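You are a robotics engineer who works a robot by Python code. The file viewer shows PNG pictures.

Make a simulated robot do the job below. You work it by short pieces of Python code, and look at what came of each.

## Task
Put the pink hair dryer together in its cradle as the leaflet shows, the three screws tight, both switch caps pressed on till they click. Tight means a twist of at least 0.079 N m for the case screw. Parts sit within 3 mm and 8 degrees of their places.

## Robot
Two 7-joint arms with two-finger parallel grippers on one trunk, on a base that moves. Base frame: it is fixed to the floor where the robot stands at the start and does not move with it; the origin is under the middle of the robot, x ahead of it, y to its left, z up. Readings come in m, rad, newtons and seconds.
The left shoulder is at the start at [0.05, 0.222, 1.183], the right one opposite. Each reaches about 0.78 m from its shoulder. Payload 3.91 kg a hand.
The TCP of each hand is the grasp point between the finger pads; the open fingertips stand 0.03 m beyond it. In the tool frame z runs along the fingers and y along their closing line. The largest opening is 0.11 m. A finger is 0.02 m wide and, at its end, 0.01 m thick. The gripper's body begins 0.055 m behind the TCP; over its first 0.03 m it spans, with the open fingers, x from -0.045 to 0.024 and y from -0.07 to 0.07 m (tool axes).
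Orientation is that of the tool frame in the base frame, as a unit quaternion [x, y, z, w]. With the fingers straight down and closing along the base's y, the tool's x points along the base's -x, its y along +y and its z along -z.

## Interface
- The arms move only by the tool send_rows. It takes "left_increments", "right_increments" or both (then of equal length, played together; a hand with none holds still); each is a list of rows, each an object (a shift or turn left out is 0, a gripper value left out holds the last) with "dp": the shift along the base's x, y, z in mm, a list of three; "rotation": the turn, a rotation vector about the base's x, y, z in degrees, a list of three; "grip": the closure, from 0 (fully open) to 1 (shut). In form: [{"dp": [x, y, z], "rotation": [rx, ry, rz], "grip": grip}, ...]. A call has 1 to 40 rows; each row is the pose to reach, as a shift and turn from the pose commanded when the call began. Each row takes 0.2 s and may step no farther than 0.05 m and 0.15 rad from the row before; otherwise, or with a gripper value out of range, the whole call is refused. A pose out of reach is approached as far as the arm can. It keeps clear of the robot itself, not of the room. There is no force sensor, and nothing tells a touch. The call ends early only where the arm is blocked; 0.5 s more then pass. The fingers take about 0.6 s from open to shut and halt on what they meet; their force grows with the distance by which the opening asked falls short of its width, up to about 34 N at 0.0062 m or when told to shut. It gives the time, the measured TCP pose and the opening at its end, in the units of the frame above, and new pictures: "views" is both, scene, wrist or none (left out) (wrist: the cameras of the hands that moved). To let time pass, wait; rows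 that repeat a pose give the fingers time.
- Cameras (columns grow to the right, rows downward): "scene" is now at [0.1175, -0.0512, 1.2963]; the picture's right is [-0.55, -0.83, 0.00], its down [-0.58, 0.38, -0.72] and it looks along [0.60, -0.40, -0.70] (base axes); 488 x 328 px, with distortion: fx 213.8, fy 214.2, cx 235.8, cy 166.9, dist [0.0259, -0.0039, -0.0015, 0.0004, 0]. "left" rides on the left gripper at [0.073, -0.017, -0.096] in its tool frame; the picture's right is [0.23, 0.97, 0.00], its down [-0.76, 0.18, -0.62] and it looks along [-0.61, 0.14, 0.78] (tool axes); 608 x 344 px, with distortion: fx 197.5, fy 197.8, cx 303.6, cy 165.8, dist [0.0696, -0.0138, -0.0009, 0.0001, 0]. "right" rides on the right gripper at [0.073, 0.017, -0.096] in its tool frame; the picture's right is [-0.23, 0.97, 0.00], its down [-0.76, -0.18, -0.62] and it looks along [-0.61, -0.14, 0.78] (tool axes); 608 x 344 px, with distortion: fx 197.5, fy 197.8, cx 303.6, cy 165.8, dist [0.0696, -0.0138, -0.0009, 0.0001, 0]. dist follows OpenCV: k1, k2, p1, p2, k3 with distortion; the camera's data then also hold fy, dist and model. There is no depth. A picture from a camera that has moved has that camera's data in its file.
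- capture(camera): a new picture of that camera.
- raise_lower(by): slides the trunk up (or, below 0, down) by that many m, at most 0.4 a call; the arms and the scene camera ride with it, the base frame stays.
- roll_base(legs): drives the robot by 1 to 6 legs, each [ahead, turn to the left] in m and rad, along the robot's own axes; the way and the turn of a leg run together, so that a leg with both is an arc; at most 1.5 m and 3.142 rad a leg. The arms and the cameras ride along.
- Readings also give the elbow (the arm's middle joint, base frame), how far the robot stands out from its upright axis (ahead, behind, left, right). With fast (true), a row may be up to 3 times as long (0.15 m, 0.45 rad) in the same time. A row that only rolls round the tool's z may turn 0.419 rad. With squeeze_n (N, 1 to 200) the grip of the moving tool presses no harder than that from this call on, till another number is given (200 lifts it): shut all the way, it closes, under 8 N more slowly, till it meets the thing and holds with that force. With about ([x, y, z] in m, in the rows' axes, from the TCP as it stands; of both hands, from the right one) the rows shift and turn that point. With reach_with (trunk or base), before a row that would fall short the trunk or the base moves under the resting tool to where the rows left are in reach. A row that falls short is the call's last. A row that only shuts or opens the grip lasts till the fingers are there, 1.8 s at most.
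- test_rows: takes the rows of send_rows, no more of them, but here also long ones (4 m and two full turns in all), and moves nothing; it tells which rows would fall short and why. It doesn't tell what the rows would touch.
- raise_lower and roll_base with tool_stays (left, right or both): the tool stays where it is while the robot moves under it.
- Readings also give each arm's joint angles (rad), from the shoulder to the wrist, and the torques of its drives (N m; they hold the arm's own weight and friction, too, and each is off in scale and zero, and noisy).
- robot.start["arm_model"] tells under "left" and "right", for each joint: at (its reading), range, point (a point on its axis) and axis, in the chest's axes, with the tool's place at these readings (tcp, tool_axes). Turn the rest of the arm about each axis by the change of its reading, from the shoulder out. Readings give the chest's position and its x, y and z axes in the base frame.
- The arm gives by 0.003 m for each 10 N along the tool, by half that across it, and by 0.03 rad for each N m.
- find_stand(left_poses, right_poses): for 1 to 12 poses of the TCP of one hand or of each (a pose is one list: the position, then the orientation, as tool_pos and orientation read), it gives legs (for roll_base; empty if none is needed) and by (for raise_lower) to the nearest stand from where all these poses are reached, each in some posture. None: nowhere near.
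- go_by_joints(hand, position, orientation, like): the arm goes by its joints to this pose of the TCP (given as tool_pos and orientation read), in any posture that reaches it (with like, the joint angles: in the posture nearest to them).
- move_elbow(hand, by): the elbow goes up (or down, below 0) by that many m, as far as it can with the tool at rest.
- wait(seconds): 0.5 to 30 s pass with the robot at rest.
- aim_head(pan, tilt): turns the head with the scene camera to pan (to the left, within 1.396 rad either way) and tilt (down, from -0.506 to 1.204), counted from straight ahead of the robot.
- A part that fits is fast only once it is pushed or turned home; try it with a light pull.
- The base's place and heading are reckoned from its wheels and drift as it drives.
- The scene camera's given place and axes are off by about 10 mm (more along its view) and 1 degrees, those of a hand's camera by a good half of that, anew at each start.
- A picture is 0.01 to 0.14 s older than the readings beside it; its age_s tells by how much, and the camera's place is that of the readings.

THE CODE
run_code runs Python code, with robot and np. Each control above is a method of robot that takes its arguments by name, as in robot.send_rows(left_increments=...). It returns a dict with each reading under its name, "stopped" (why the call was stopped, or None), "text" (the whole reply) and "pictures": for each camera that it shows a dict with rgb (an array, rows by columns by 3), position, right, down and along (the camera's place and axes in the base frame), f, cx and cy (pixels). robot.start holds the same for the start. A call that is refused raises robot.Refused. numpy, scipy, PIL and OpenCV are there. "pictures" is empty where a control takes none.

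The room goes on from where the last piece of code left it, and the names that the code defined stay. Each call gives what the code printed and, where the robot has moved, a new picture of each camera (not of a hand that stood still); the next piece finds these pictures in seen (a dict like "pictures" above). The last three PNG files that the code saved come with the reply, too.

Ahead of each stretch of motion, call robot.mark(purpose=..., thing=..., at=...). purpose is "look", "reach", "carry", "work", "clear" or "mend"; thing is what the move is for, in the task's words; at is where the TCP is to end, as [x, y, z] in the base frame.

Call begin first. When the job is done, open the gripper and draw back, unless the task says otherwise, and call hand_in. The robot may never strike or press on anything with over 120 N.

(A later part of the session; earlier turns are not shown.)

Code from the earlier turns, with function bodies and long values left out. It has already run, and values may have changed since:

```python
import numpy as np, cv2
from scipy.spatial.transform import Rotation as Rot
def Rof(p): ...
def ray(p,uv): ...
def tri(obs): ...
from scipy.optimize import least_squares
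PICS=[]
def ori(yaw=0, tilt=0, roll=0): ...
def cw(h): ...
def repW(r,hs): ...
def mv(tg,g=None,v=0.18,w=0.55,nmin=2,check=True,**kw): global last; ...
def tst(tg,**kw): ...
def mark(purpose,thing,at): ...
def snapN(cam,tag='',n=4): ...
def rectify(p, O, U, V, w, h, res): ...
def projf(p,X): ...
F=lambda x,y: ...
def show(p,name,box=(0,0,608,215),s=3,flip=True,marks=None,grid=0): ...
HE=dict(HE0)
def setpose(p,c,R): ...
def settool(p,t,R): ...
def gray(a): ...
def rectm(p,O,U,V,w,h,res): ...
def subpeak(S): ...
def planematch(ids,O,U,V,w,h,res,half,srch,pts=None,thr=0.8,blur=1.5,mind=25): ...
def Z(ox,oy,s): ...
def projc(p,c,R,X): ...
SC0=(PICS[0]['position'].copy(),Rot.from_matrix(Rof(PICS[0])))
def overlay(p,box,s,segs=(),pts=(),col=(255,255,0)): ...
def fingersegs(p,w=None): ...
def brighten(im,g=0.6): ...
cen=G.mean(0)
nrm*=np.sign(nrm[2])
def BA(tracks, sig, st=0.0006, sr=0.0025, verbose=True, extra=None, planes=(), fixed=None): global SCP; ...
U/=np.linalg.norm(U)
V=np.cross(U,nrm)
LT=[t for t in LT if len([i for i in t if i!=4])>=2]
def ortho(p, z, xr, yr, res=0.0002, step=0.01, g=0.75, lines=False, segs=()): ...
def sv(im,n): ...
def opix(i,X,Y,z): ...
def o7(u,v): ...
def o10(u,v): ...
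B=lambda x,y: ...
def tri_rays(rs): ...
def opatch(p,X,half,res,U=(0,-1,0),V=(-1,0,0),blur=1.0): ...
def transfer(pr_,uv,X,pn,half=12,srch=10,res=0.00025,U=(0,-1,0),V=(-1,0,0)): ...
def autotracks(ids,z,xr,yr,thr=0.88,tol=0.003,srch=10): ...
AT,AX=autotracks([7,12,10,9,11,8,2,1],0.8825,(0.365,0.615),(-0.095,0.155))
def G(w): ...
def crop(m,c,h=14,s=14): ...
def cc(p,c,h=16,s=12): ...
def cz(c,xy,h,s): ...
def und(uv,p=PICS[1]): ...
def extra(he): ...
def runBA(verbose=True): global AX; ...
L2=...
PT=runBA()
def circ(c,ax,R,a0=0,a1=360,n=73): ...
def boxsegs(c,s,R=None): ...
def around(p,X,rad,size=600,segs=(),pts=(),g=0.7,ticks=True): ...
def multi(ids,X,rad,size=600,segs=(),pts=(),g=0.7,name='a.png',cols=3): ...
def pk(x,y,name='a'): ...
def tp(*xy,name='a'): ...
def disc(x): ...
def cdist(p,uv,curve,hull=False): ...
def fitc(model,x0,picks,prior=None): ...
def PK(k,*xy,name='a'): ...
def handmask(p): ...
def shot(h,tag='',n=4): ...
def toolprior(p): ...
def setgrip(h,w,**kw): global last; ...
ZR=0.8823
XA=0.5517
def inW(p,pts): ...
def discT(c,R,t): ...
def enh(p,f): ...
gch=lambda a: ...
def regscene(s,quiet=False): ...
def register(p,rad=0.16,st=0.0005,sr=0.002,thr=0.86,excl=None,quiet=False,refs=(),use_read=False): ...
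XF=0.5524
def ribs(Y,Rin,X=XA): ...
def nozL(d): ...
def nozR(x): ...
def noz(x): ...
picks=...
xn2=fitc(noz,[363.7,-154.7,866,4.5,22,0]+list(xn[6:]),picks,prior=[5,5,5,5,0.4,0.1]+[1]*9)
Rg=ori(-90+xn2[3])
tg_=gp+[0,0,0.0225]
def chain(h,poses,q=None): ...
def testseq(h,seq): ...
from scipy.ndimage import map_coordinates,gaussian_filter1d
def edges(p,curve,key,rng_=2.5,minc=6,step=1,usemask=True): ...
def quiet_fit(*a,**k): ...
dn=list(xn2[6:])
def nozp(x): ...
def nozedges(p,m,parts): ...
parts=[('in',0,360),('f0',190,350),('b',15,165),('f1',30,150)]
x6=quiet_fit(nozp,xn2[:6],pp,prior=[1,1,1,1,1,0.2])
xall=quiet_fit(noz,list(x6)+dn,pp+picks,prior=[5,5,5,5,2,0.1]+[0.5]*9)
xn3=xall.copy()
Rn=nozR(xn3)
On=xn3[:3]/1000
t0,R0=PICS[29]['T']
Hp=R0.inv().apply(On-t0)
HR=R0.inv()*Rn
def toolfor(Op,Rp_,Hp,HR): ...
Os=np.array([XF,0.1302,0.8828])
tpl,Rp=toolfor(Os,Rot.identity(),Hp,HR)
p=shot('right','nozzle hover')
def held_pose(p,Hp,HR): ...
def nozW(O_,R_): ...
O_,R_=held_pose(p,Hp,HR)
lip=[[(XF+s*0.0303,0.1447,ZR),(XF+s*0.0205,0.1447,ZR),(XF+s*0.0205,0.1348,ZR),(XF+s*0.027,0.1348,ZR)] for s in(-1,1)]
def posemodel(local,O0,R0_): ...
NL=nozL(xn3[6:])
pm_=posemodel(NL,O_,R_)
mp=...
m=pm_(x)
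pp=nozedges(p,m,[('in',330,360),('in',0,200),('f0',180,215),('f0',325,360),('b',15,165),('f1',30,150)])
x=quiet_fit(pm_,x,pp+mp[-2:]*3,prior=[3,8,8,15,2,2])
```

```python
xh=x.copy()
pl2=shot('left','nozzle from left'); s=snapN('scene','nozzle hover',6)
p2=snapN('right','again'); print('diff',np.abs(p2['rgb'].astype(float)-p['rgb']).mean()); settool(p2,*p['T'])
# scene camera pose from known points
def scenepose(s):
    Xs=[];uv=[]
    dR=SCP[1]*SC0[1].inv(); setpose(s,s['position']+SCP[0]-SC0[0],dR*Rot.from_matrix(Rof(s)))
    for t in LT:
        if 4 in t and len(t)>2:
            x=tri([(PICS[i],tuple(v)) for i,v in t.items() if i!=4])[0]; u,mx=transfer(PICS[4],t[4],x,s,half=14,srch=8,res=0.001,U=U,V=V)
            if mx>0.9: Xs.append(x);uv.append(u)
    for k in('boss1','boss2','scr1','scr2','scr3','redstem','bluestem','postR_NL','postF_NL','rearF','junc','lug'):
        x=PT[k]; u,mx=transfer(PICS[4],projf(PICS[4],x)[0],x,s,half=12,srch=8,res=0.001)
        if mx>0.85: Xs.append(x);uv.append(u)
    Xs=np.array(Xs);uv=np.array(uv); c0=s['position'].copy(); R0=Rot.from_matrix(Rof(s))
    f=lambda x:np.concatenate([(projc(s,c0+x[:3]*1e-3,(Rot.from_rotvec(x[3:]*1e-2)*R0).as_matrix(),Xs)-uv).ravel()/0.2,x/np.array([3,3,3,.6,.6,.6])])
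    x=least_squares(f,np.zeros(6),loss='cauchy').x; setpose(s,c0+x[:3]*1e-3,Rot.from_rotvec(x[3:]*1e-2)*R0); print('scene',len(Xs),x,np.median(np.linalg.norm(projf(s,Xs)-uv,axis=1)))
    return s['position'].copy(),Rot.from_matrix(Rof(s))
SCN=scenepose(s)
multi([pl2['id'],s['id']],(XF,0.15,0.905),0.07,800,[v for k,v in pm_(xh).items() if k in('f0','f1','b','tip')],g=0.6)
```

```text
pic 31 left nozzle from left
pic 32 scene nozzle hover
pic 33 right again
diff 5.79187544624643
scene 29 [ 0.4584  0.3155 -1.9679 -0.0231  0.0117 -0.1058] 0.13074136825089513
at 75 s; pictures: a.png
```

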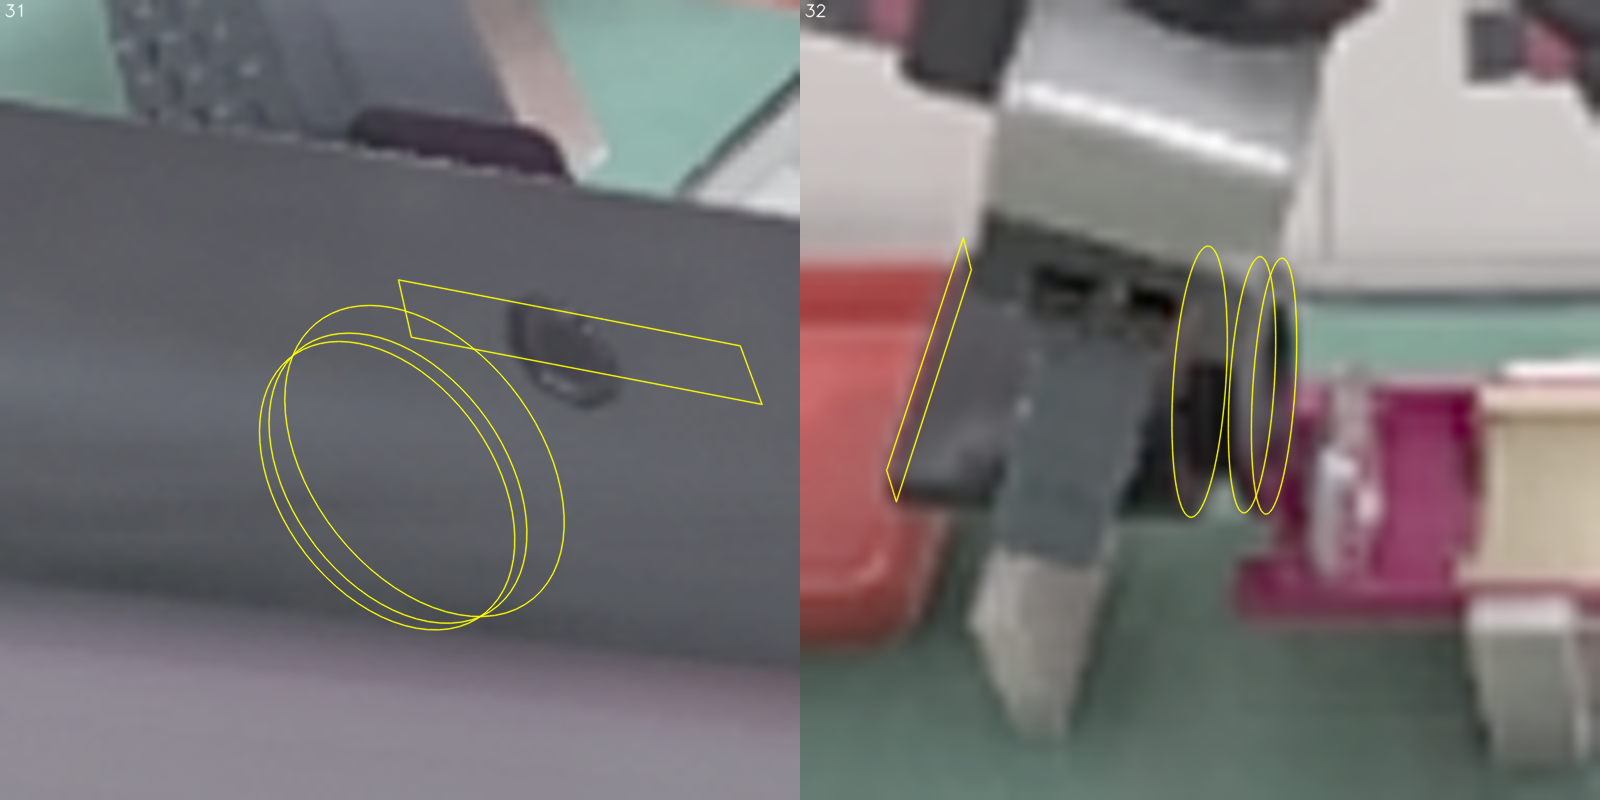

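```python
LAND=[(t,x,((0,-1,0),(-1,0,0)),0.00025,12) for t,x in zip(AT,AX)]
for t in LT+L2:
    tt={i:v for i,v in t.items() if i!=4}
    if len(tt)>=2:
        x=tri([(PICS[i],tuple(v)) for i,v in tt.items()])[0]
        if abs(np.dot(x-cen,nrm))<0.004: LAND.append((tt,x,(U,V),0.0005,14))
LX=np.array([l[1] for l in LAND[len(AT):]]); cen=np.median(LX,0)
w_=np.array([len(l[0])>=3 or 3 in l[0] for l in LAND[len(AT):]]); cen=LX[w_].mean(0); nrm=np.linalg.svd(LX[w_]-cen)[2][2]; nrm*=np.sign(nrm[2])
for k in range(len(AT),len(LAND)):
    tt,x,a,b,c_=LAND[k]; i=min(tt,key=lambda i:np.linalg.norm(PICS[i]['position']-x)); o,d=ray(PICS[i],tuple(tt[i])); LAND[k]=(tt,o+d*np.dot(cen-o,nrm)/np.dot(d,nrm),a,b,c_)
def register(p,rad=0.2,st=0.0007,sr=0.002,thr=0.86,excl=None,quiet=False,refs=(),use_read=False):
    t,R=p['tool'] if use_read else toolprior(p); settool(p,t,R); obs=[]
    for tr,x,(U_,V_),res,half in LAND:
        leaf=res>0.0003
        if np.linalg.norm(x[:2]-t[:2])>(0.33 if leaf else rad) or (excl and not leaf and excl(x)): continue
        dv=(p['position']-x)/np.linalg.norm(p['position']-x)
        cand={i:(PICS[i],tr[i]) for i in tr if i!=p['id']}
        if refs and not leaf: cand={q['id']:(q,projf(q,x)[0]) for q in refs}
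        i=max(cand,key=lambda i:np.dot((PICS[i]['position']-x)/np.linalg.norm(PICS[i]['position']-x),dv)*(0.2 if leaf else 1)-0.3*max(0,np.linalg.norm(PICS[i]['position']-x)-0.22))
        uv,mx=transfer(*cand[i],x,p,half=half,srch=12,res=res,U=U_,V=V_)
        if mx>thr: obs.append((x,uv,leaf))
    if len(obs)<4: print('too few landmarks',len(obs)); return
    Xs=np.array([o[0] for o in obs]); uv=np.array([o[1] for o in obs]); lf=np.array([o[2] for o in obs]); he=HE[p['cam']]
    sg=np.where(lf,0.3*max(1,np.sqrt(lf.sum()/15)),0.3)[:,None]
    def f(x):
        tt=t+x[:3]*1e-3; RR=Rot.from_rotvec(x[3:]*1e-2)*R
        return np.concatenate([((projc(p,tt+RR.apply(he[0]),(RR*he[1]).as_matrix(),Xs)-uv)/sg).ravel(),x/np.array([st*1e3]*3+[sr*100]*3)])
    s=least_squares(f,np.zeros(6),loss='soft_l1',f_scale=1.5); s=least_squares(f,s.x,loss='cauchy',f_scale=1.5); x=s.x; settool(p,t+x[:3]*1e-3,Rot.from_rotvec(x[3:]*1e-2)*R); p['obs']=obs
    e=np.linalg.norm(projf(p,Xs)-uv,axis=1)
    if not quiet: print('reg',p['id'],'n',(~lf).sum(),lf.sum(),'med %.2f %.2f'%(np.median(e[~lf]) if (~lf).any() else 0,np.median(e[lf]) if lf.any() else 0),'T-cmd mm',np.round((p['T'][0]-p['cmd'][0])*1e3,2),'deg',np.round(np.degrees((p['T'][1]*p['cmd'][1].inv()).as_rotvec()),2))
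Ht=p['T']
Hp2=Ht[1].inv().apply(O_+xh[:3]/1000-Ht[0]); HR2=Ht[1].inv()*Rot.from_rotvec(np.radians(xh[3:]))*R_
register(p2); register(p)
sv(np.hstack([ortho(PICS[i],ZR,(0.51,0.60),(0.08,0.15),0.00012) for i in(25,30,9)]),'a.png')
O_,R_=held_pose(p2,Hp2,HR2); pm_=posemodel(NL,O_,R_); m=pm_(np.zeros(6))
x=quiet_fit(pm_,np.zeros(6),nozedges(p2,m,[('in',330,360),('in',0,200),('f0',180,215),('f0',325,360),('b',15,165),('f1',30,150)]),prior=[3,8,8,15,2,2]); print(O_,np.degrees(R_.as_rotvec()))
```

```text
reg 33 n 10 46 med 0.61 0.15 T-cmd mm [0.19 1.08 0.95] deg [-0.08 -0.4  -0.05]
reg 30 n 9 46 med 0.53 0.15 T-cmd mm [0.18 1.1  0.96] deg [-0.09 -0.4  -0.06]
fit [ 0.07  0.12 -0.26 -1.29 -0.09  0.25] sd [0.05 0.15 0.12 0.3  1.71 0.24]  n 49 med 0.1
[0.5533 0.1346 0.9119] [ 6.0353 -3.1587 -0.0127]
at 75 s; pictures: a.png
```

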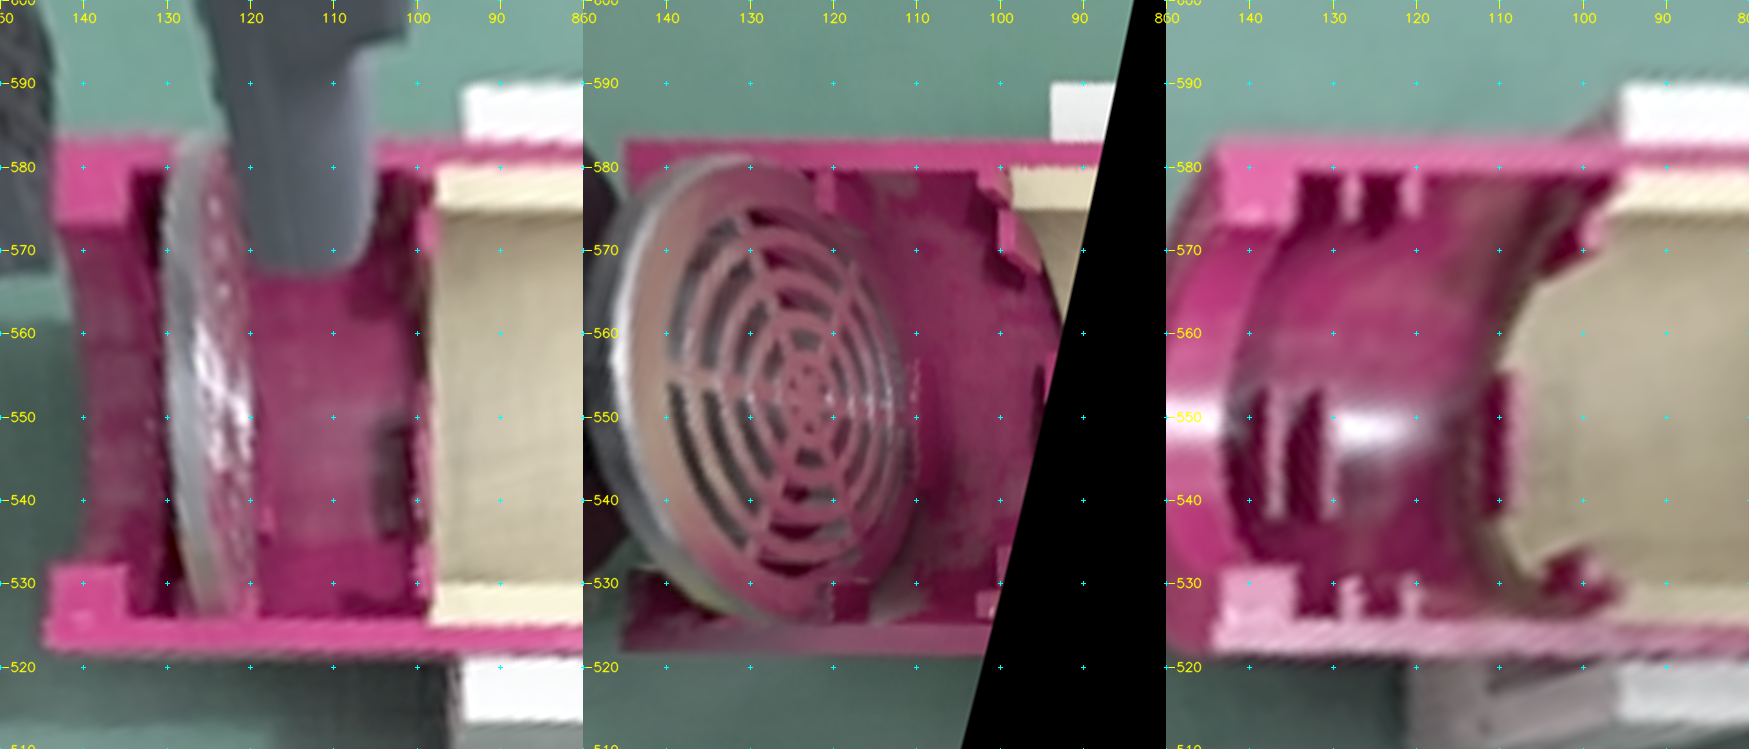

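```python
def correct(h,p,Hp,HR,Ot,Rt):
    # command that puts the held part at (Ot,Rt), using the measured offset true-vs-commanded of picture p
    t,R=toolfor(Ot,Rt,Hp,HR); dR=p['T'][1]*p['cmd'][1].inv(); return t-(p['T'][0]-p['cmd'][0]),dR.inv()*R
Rn_=Rot.from_rotvec(np.radians([5.5,-0.6,0.1])); On_=O_+[0,0.0001,-0.0001]
Hp2=p2['T'][1].inv().apply(On_-p2['T'][0]); HR2=p2['T'][1].inv()*Rn_
Os=np.array([XF,0.130,0.8828])
t,R=correct('right',p2,Hp2,HR2,Os+[0,0,0.022],Rot.identity()); print(t)
mark('carry','nozzle',t)
mv({'right':[(t,R)]},v=0.03,w=0.2)
p=shot('right','nozzle hover 2'); register(p)
O_,R_=held_pose(p,Hp2,HR2); pm_=posemodel(NL,O_,R_); m=pm_(np.zeros(6))
x=quiet_fit(pm_,np.zeros(6),nozedges(p,m,[('in',10,170),('f0',180,200),('f0',340,360),('b',15,165),('f1',30,150)]),prior=[1,3,3,3,0.5,1]); print(O_,np.degrees(R_.as_rotvec()))
multi([p['id'],33],(XF,0.135,0.9),0.05,900,lambda q:[v for k,v in nozW(*held_pose(q,Hp2,HR2)).items() if k in('f0','in','b','tip')]+lip,g=0.6)
```

```text
[0.552  0.1601 0.9227]
t 76.9 stopped None
  right [0.5515 0.1612 0.9229] err mm [-0.5  1.1  0.2] deg [-0.26 -0.08  0.02] w 0.0627 
    q [1.381, -0.213, -1.534, 0.866, 1.529, -1.25, -0.52] tq [15.09, -2.3, 4.83, 0.68, 0.08, 0.39, 0.04]
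pic 34 right nozzle hover 2
reg 34 n 12 37 med 0.59 0.18 T-cmd mm [ 0.48  0.99 -0.05] deg [-0.11 -0.02  0.01]
fit [ 0.05  0.15 -0.26 -0.31 -0.    0.19] sd [0.08 0.26 0.18 0.41 0.5  0.34]  n 37 med 0.1
[0.5526 0.1299 0.9038] [-0.0245  0.3744  0.0584]
at 77 s; pictures: scene, right, a.png
```

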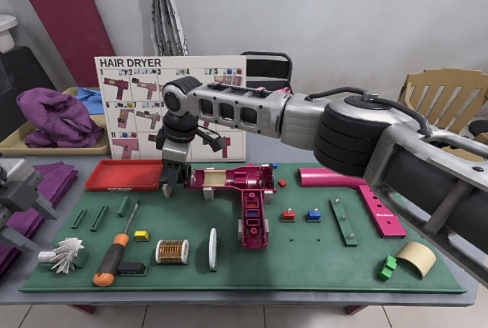

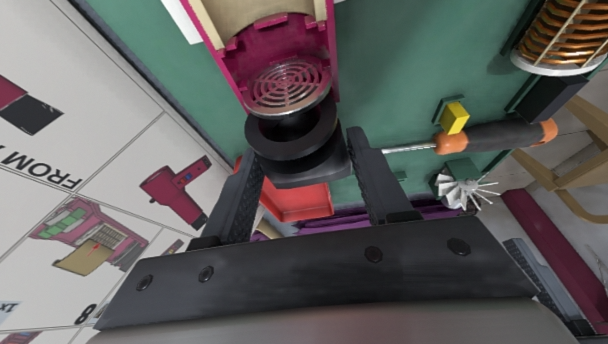

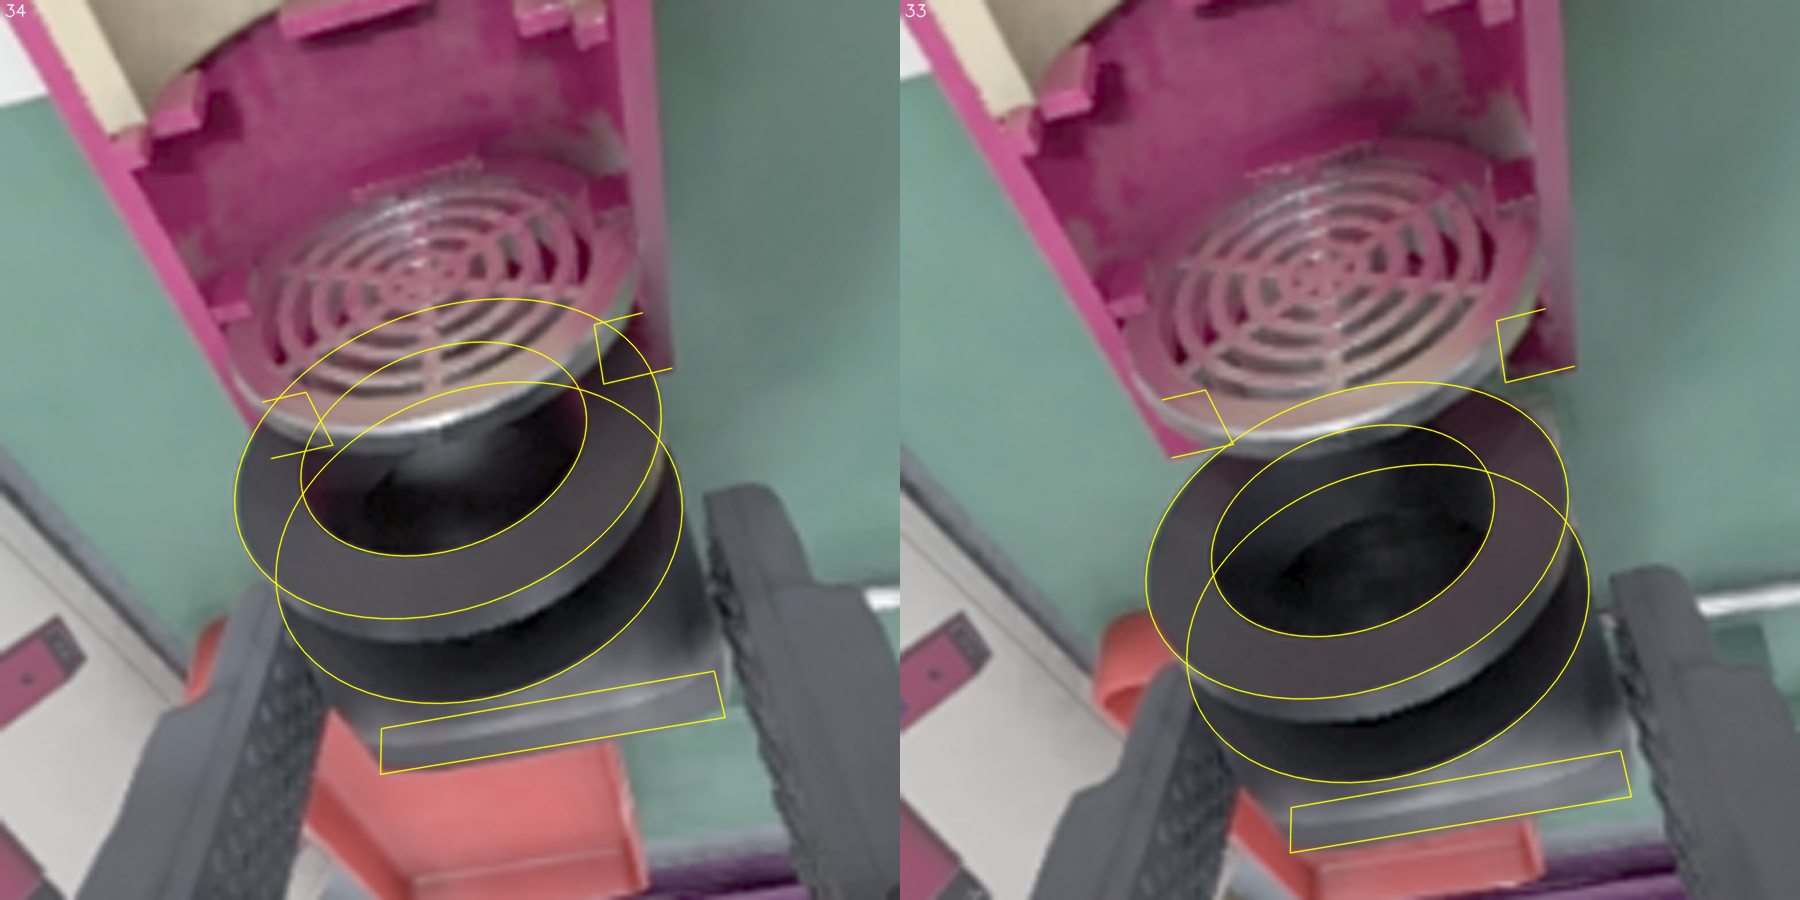

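```python
t,R=cw('right')
mark('carry','nozzle',t+[0,0,-0.021])
mv({'right':[(t+[-0.0002,0,-0.009],R)]},v=0.02)
p=shot('right','nozzle entering'); register(p)
O_,R_=held_pose(p,Hp2,HR2); pm_=posemodel(NL,O_,R_); m=pm_(np.zeros(6))
x=quiet_fit(pm_,np.zeros(6),nozedges(p,m,[('in',40,140),('b',15,165),('f1',30,150)]),prior=[1,1,3,3,0.5,1]); print(O_,np.degrees(R_.as_rotvec()))
multi([p['id']],(XF,0.135,0.9),0.05,700,lambda q:[v for k,v in nozW(*held_pose(q,Hp2,HR2)).items() if k in('f0','in','b','tip')]+lip,g=0.6)
```

```text
t 78.0 stopped None
  right [0.5514 0.1608 0.9138] err mm [-0.5  0.7  0.1] deg [-0.26 -0.08  0.02] w 0.0627 
    q [1.363, -0.216, -1.539, 0.853, 1.52, -1.237, -0.527] tq [15.05, -2.4, 4.76, 0.73, 0.1, 0.29, 0.03]
pic 35 right nozzle entering
reg 35 n 14 33 med 0.65 0.22 T-cmd mm [0.91 1.14 0.04] deg [-0.05 -0.09 -0.05]
fit [ 0.22  0.29 -0.33 -0.28  0.   -0.58] sd [0.13 0.55 0.34 0.61 0.5  0.64]  n 28 med 0.1
[0.5528 0.1301 0.8949] [0.0295 0.3048 0.0026]
at 78 s; pictures: scene, right, a.png
```

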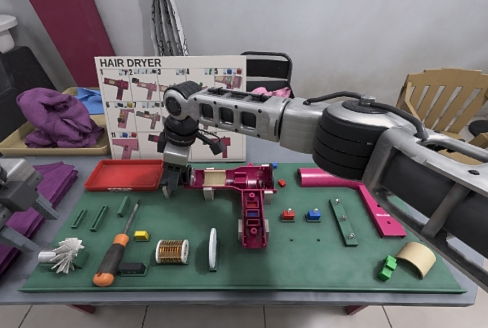

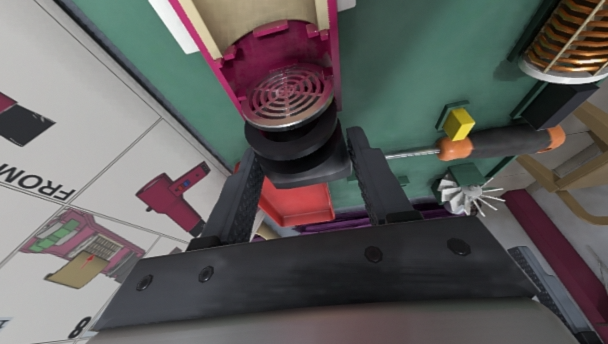

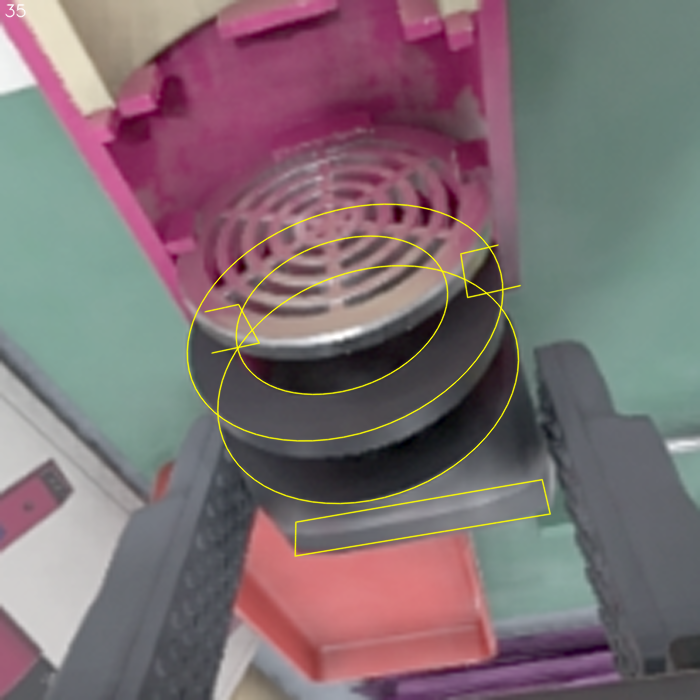

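```python
t,R=cw('right')
mv({'right':[(t+[-0.0003,0,-0.0118],R)]},v=0.025)
p=shot('right','nozzle seated'); register(p)
O_,R_=held_pose(p,Hp2,HR2); pm_=posemodel(NL,O_,R_); m=pm_(np.zeros(6))
x=quiet_fit(pm_,np.zeros(6),nozedges(p,m,[('b',15,165),('f1',30,150)]),prior=[1,1,3,3,0.5,1]); print(O_,np.degrees(R_.as_rotvec()))
multi([p['id']],(XF,0.135,0.89),0.05,700,lambda q:[v for k,v in nozW(*held_pose(q,Hp2,HR2)).items() if k in('f0','b','tip')],g=0.6)
multi([26,13,1,30],(0.362,0.362,0.868),0.05,700,g=0.8,name='b.png',cols=2)
```

```text
t 79.0 stopped None
  right [0.5506 0.1607 0.9029] err mm [-1.   0.6  1. ] deg [-0.18 -0.    0.11] w 0.0627 
    q [1.342, -0.222, -1.545, 0.84, 1.508, -1.222, -0.539] tq [13.82, -1.72, 4.32, 1.04, 0.04, 0.25, -0.04]
pic 36 right nozzle seated
reg 36 n 15 24 med 0.83 0.14 T-cmd mm [0.65 1.2  1.46] deg [-0.1  -0.03 -0.  ]
fit [ 0.06 -0.15 -0.16 -0.14  0.02 -0.46] sd [0.14 0.89 0.56 0.67 0.5  0.59]  n 19 med 0.0
[0.5523 0.1301 0.8845] [-0.0131  0.3722  0.0475]
at 79 s; pictures: scene, right, a.png, b.png
```

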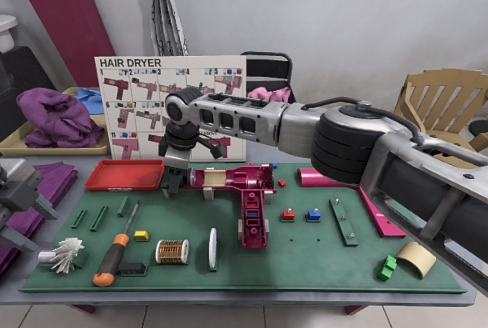

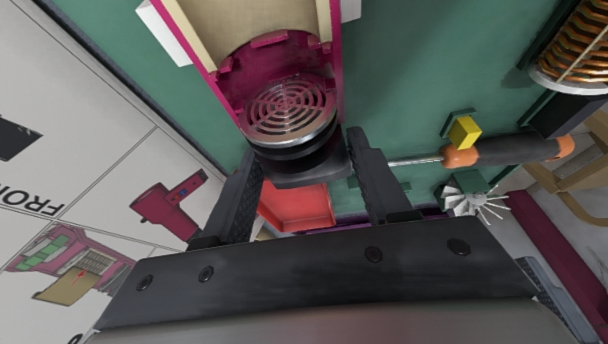

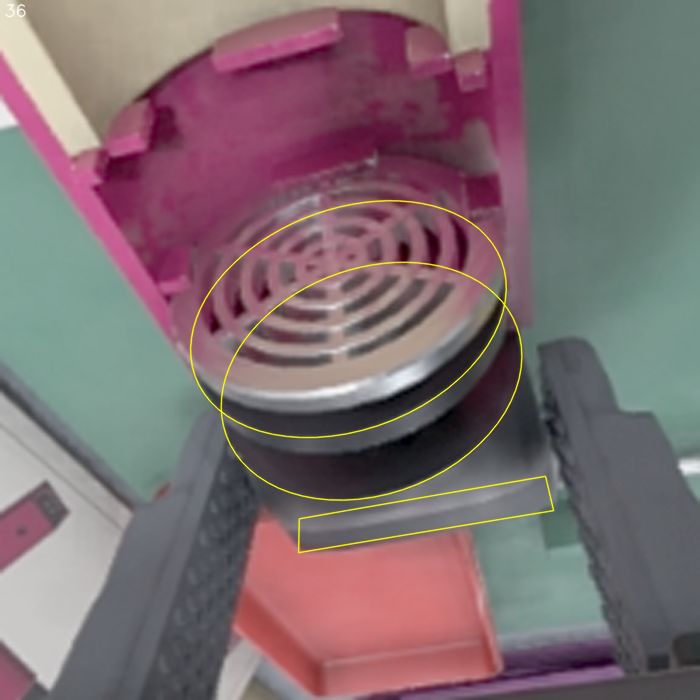

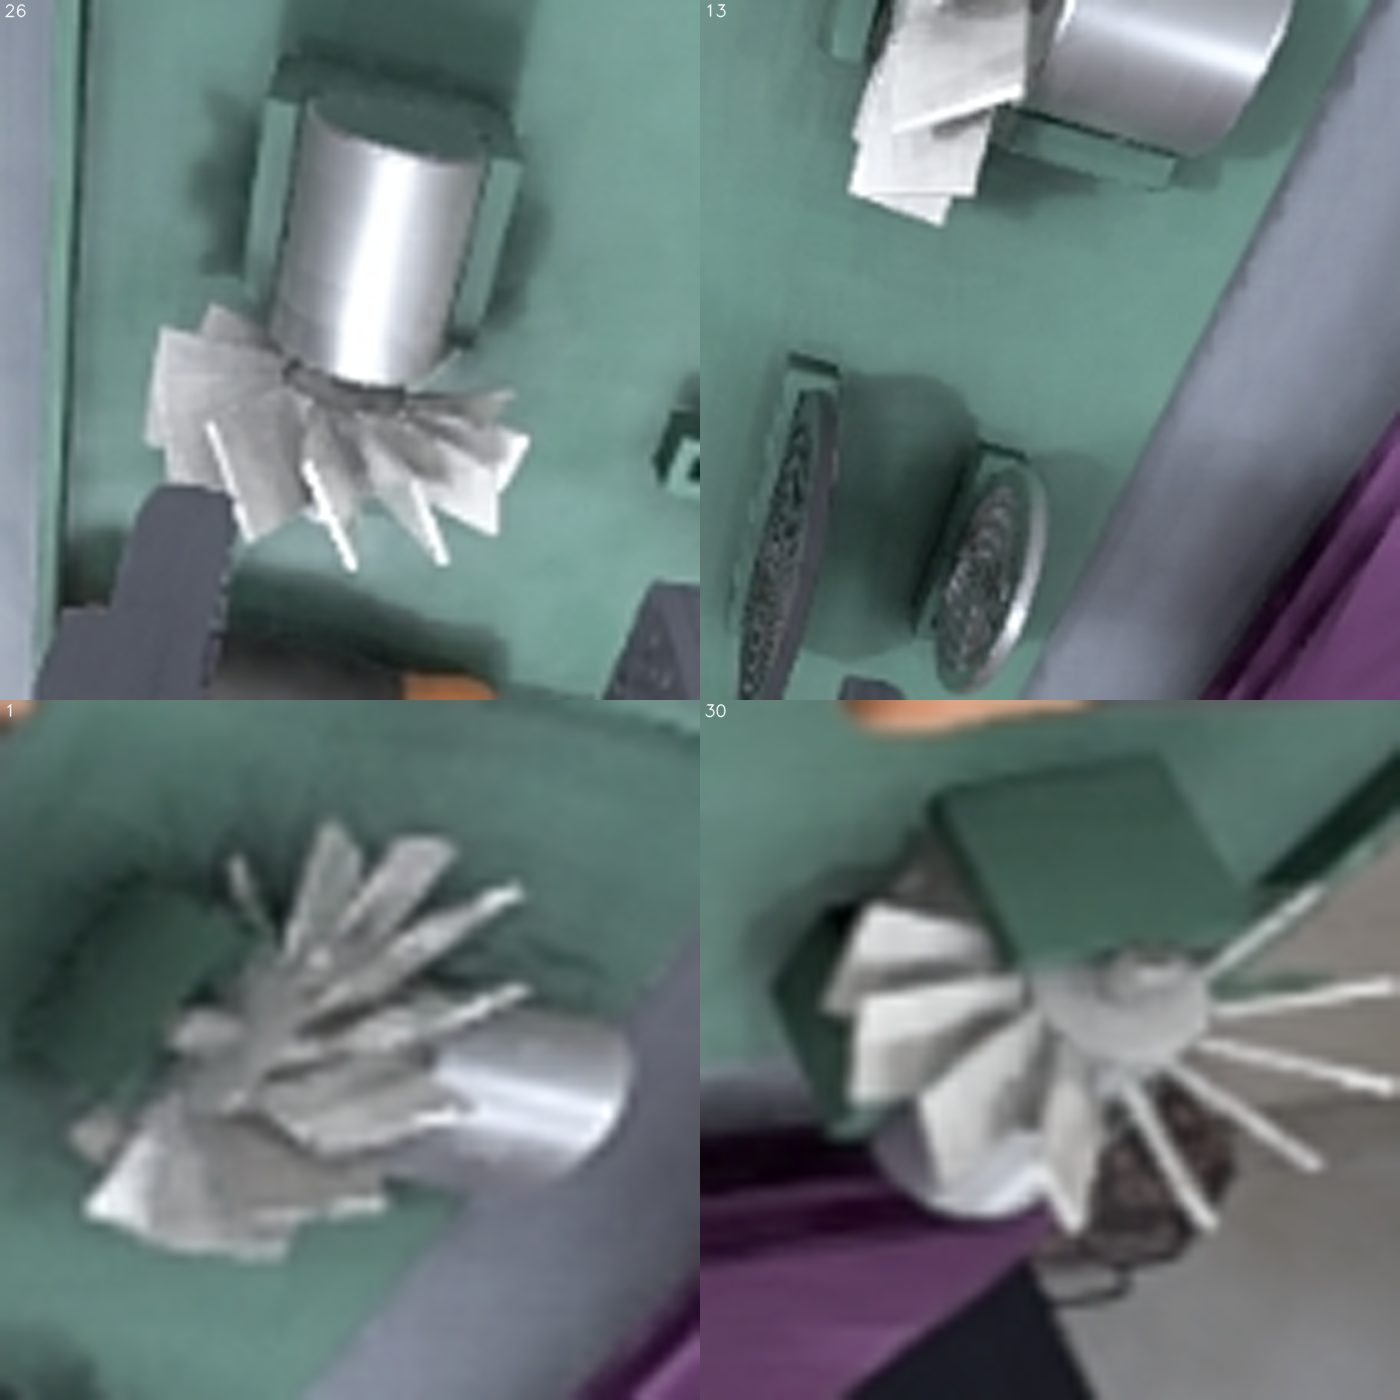

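```python
def cyl(x):
    X,Y0,Y1,Zc,R=np.array(x[:5])/1000; return {'a':circ((X,Y0,Zc),(0,1,0),R),'b':circ((X,Y1,Zc),(0,1,0),R)}
mp=PK('a',(308,103),(340,135),(400,158),(460,163),(485,153),(1285,20),(1255,85),(1215,145),(632,1075),(605,1150),(610,1030),name='b')+PK('b',(275,335),(320,370),(380,385),(425,375),(1070,10),(1045,70),name='b')+PK('S',(290,210),(273,310),(470,240),(450,330),(1100,130),(1170,153),(540,1012),(500,1182),name='b')
xm=fitc(cyl,[362,395,363,868,14],mp)
ZA=0.8838
mark('clear','nozzle',(0.53,0.10,0.98))
setgrip('right',0.08)
t,R=cw('right'); up=-R.apply([0,0,1])
mv({'right':[(t+up*0.06,R,0.1)]})
p=shot('right','nozzle released'); register(p)
multi([p['id']],(XF,0.15,0.885),0.06,700,[v for k,v in nozW(np.array([XF,0.130,ZA]),Rot.identity()).items() if k in('f0','f1','b','tip')],g=0.6)
multi([26,13,1],(0.362,0.362,0.868),0.05,500,list(cyl(xm).values()),g=0.8,name='b.png')
```

```text
fit [362.8  395.37 363.08 867.45  14.43] sd [0.13 0.12 0.14 0.31 0.14] 
 res px [-0.1  0.2 -0.   0.8  1.4 -0.5 -0.3  0.5  0.1  1.2 -0.9 -0.2 -0.4 -0.3  1.   0.   0.3 -0.1 -0.4  1.   0.5 -0.6 -1.2  1.1  1.1]
t 79.6 stopped None
  right [0.5506 0.1614 0.9015] err mm [-0.9  1.3 -0.4] deg [-0.02  0.01  0.11] w 0.0795 
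    q [1.339, -0.22, -1.546, 0.84, 1.508, -1.218, -0.539] tq [15.4, -2.58, 4.75, 0.82, 0.13, 0.2, 0.07]
t 81.1 stopped None
  right [0.5515 0.1431 0.9597] err mm [-0.3  0.8  0.5] deg [-0.09 -0.08  0.1 ] w 0.0795 
    q [1.44, -0.127, -1.506, 0.997, 1.555, -1.302, -0.469] tq [15.46, -1.52, 5.27, 0.39, 0.14, 0.19, 0.01]
pic 37 right nozzle released
reg 37 n 16 58 med 0.49 0.20 T-cmd mm [0.21 1.31 0.26] deg [ 0.06 -0.12 -0.05]
at 81 s; pictures: scene, right, a.png, b.png
```

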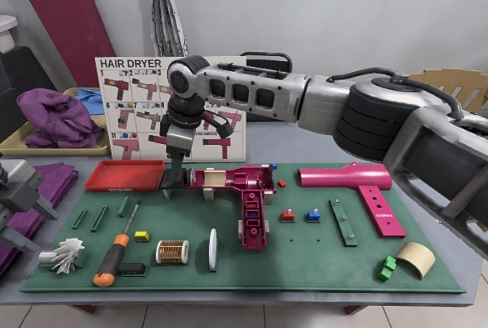

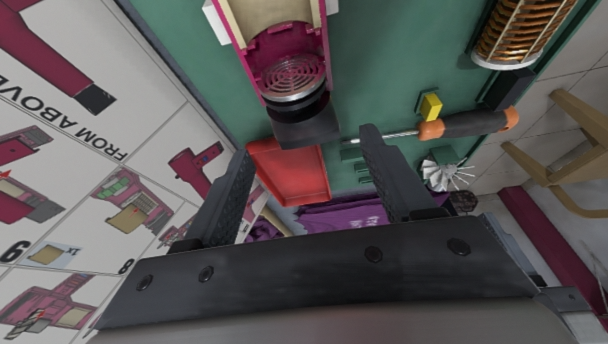

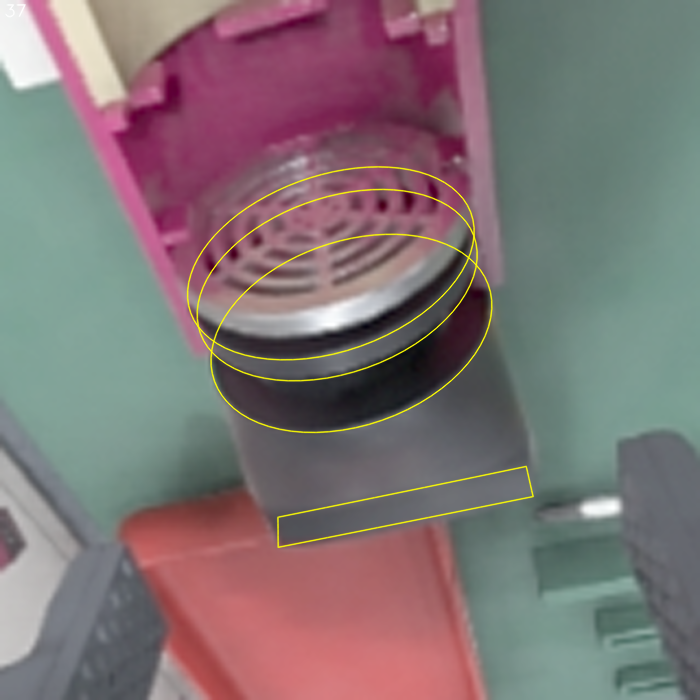

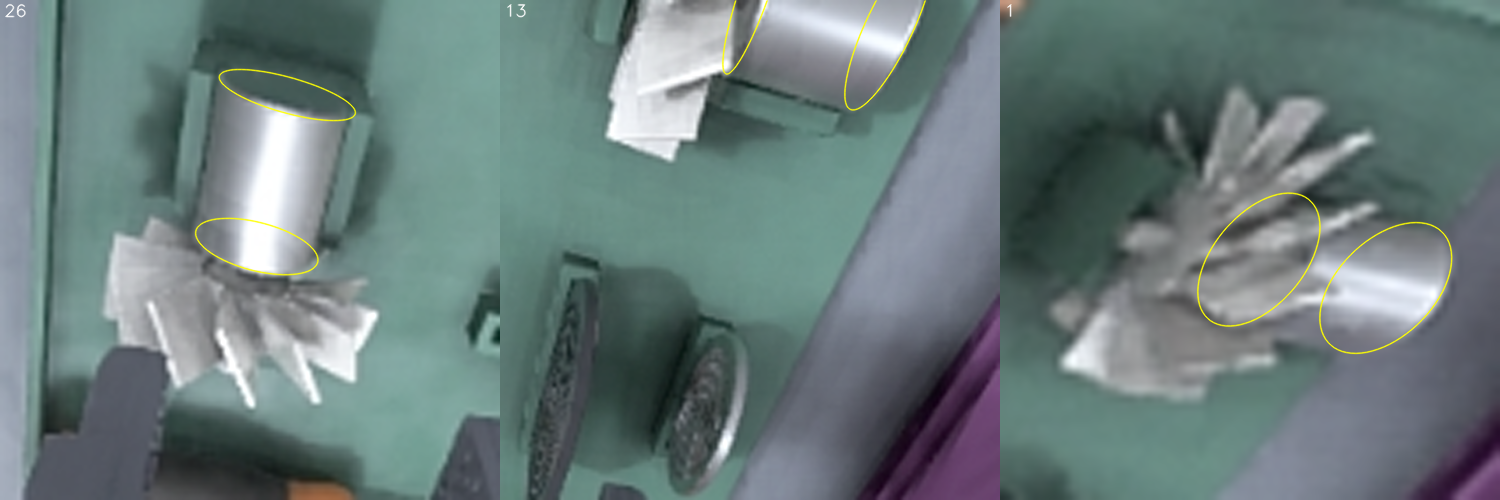

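```python
multi([26,13,15],(0.372,0.378,0.86),0.03,600,g=0.8,name='b.png')
multi([17,23,12,7,21,11],(XA,-0.008,0.877),0.038,600,g=0.75,name='a.png')
```

```text
at 81 s; pictures: b.png, a.png
```

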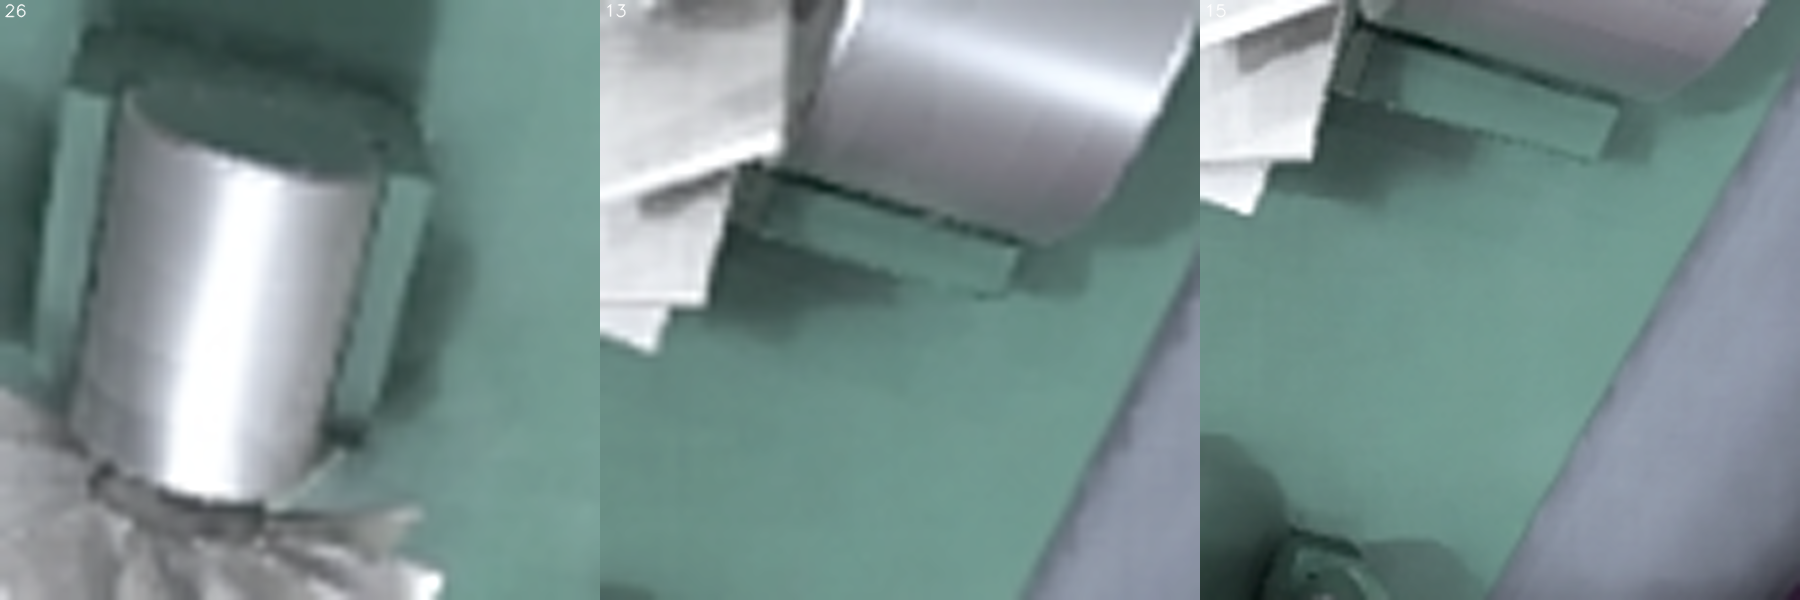

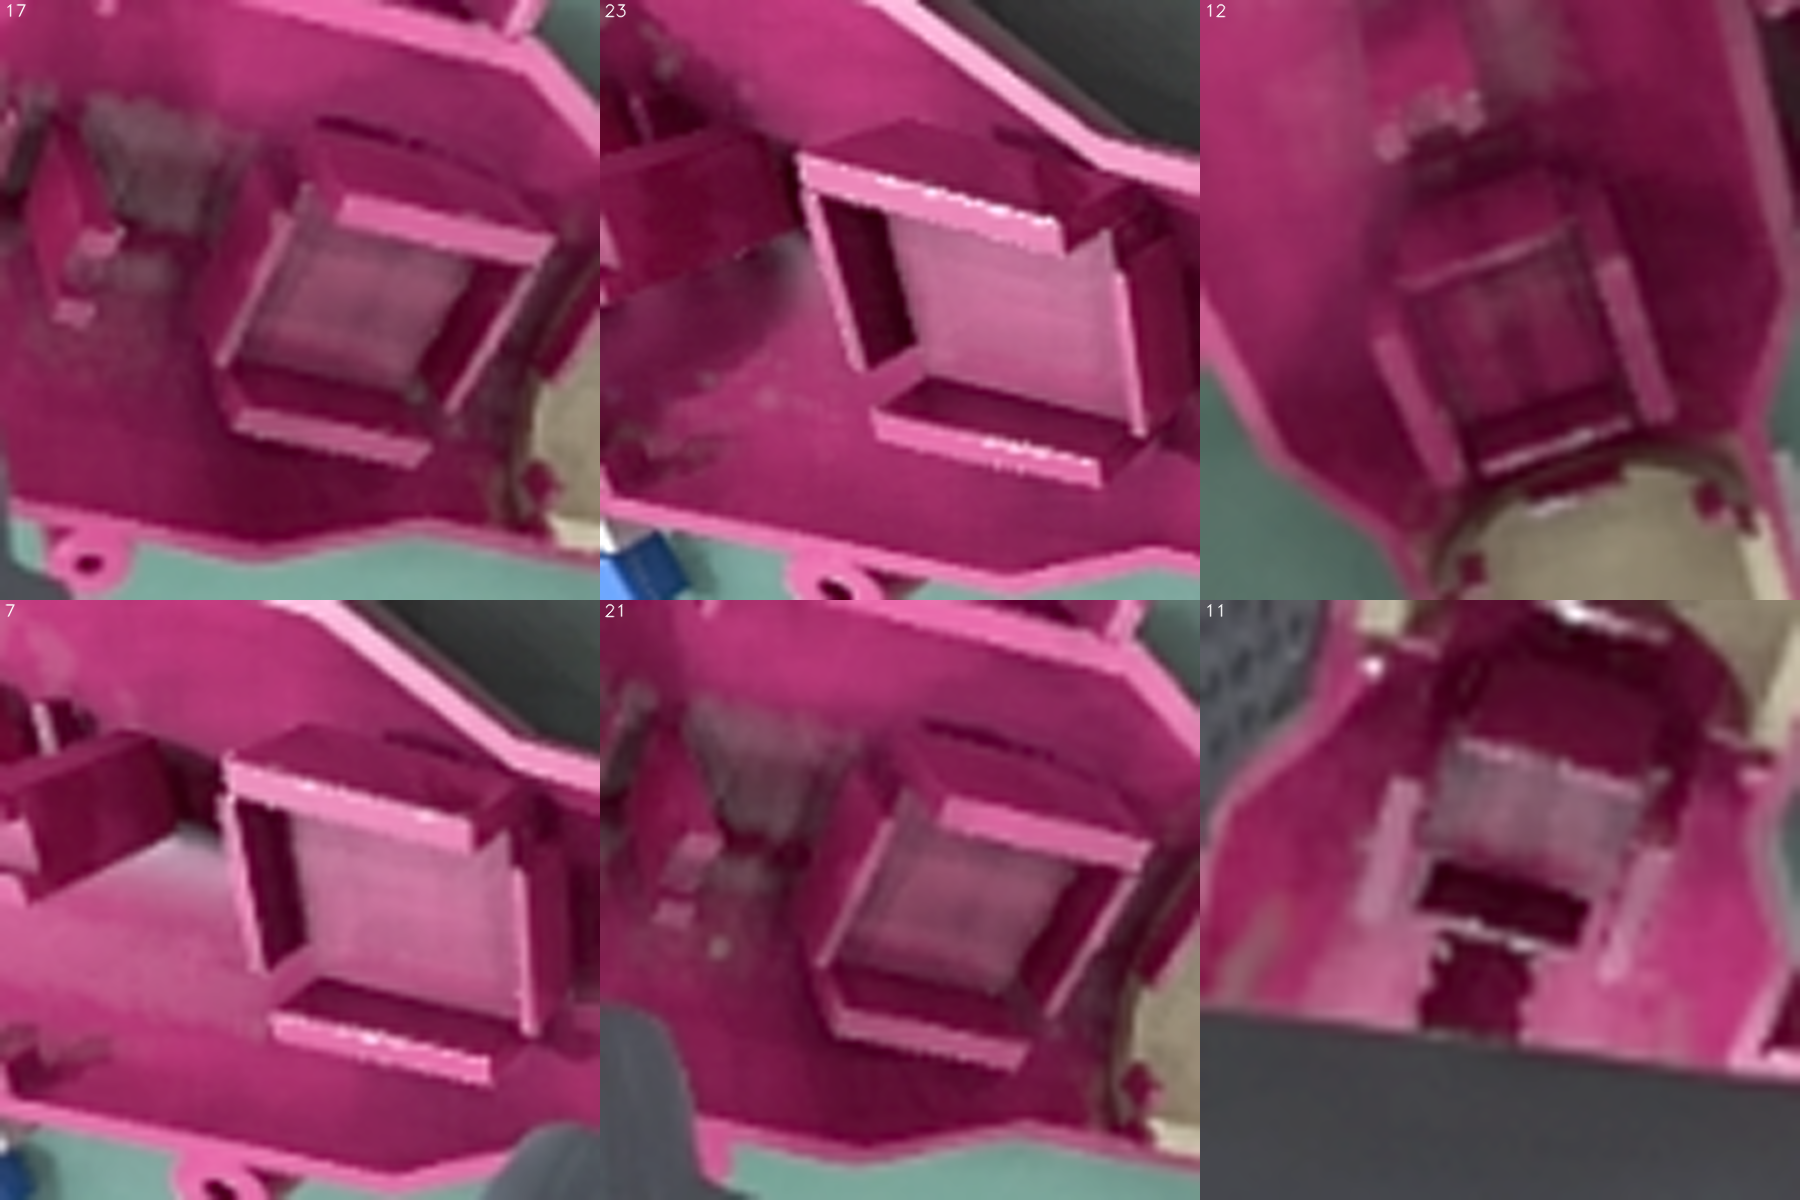

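```python
print('holder far wall +Y outer corner'); tp((431,180),(1003,293),(1598,160),name='b'); tp((388,175),(1020,250),(1618,112),name='b')
print('rear stop far end'); tp((223,362),(860,372),(260,970),(1400,286),(1577,948))
print('front stop far end'); tp((449,411),(1137,434),(529,1034),(1484,467),(1637,789))
print('front stop near end'); tp((1118,273),(519,868),(1628,423),(1457,742))
print('far wall corners'); tp((236,409),(872,407),(272,1012),(1392,333)); tp((431,446),(1100,460),(491,1056),(1467,476)); tp((419,468),(1100,487),(491,1085),(1440,487))
print('near wall corners'); tp((338,222),(804,189),(227,792),(1598,265)); tp((539,267),(1063,255),(473,850)); tp((556,237),(1060,219),(473,816),(1674,414))
print('floor corner'); tp((917,346),(307,945),(1420,908)) ; tp((471,262),(1075,868),(1608,385))
print('fork'); tp((98,243),(1467,113),(8,830)); tp((73,312),(1390,142),(8,888))
```

```text
holder far wall +Y outer corner
[382.3 394.8 864.4] [[0.9, 0.1], [0.2, -0.6], [0.2, -0.9]]
[378.  394.3 864.6] [[1.3, 0.1], [0.3, -1.1], [0.4, -0.9]]
rear stop far end
[563.8 -15.9 876.2] [[-0.5, 0.1], [0.7, -0.3], [0.2, -0.0], [0.7, -0.0], [0.3, 0.5]]
front stop far end
[563.6  20.9 877. ] [[-0.1, -0.0], [0.5, 0.0], [-0.3, -0.4], [-0.0, 0.2], [0.1, 0.2]]
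front stop near end
[539.7  21.1 877.2] [[-0.1, -0.5], [-0.2, 0.1], [0.3, 0.1], [0.5, 0.0]]
far wall corners
[567.3 -12.8 881.8] [[0.2, -0.5], [0.2, 1.0], [-0.1, -0.0], [0.1, -0.3]]
[566.2  17.4 882.8] [[-0.1, -0.7], [-0.0, -0.0], [-0.1, 0.1], [-0.2, 0.5]]
[570.4  17.2 883.4] [[-0.3, -0.3], [0.2, 0.1], [-0.2, -0.1], [-0.0, 0.4]]
near wall corners
[537.1 -12.3 883.2] [[-0.3, -0.0], [-0.0, -0.2], [-0.0, -0.2], [-0.1, 0.4]]
[537.   17.5 883.5] [[0.1, -0.2], [0.1, -0.2], [-0.1, 0.4]]
[532.9  17.6 882.7] [[-0.2, -0.1], [0.3, 0.0], [-0.1, 0.5], [0.3, -0.0]]
floor corner
[545.4   5.8 898.5] [[-0.5, -2.6], [4.7, -2.4], [1.8, 3.7]]
[540.9  12.3 877.1] [[0.3, 0.3], [-0.1, -0.1], [0.0, -0.2]]
fork
[548.  -41.3 881.8] [[0.5, 0.6], [-1.2, 0.4], [-1.0, -2.3]]
[557.3 -42.2 883.4] [[0.2, -0.1], [-0.0, -0.1], [-0.0, 0.2]]
at 81 s; pictures: none, as the robot has not moved
```

```python
multi([18,8,27,28],(0.343,-0.279,0.848),0.035,700,g=0.85,cols=2)
```

```text
at 81 s; pictures: a.png
```

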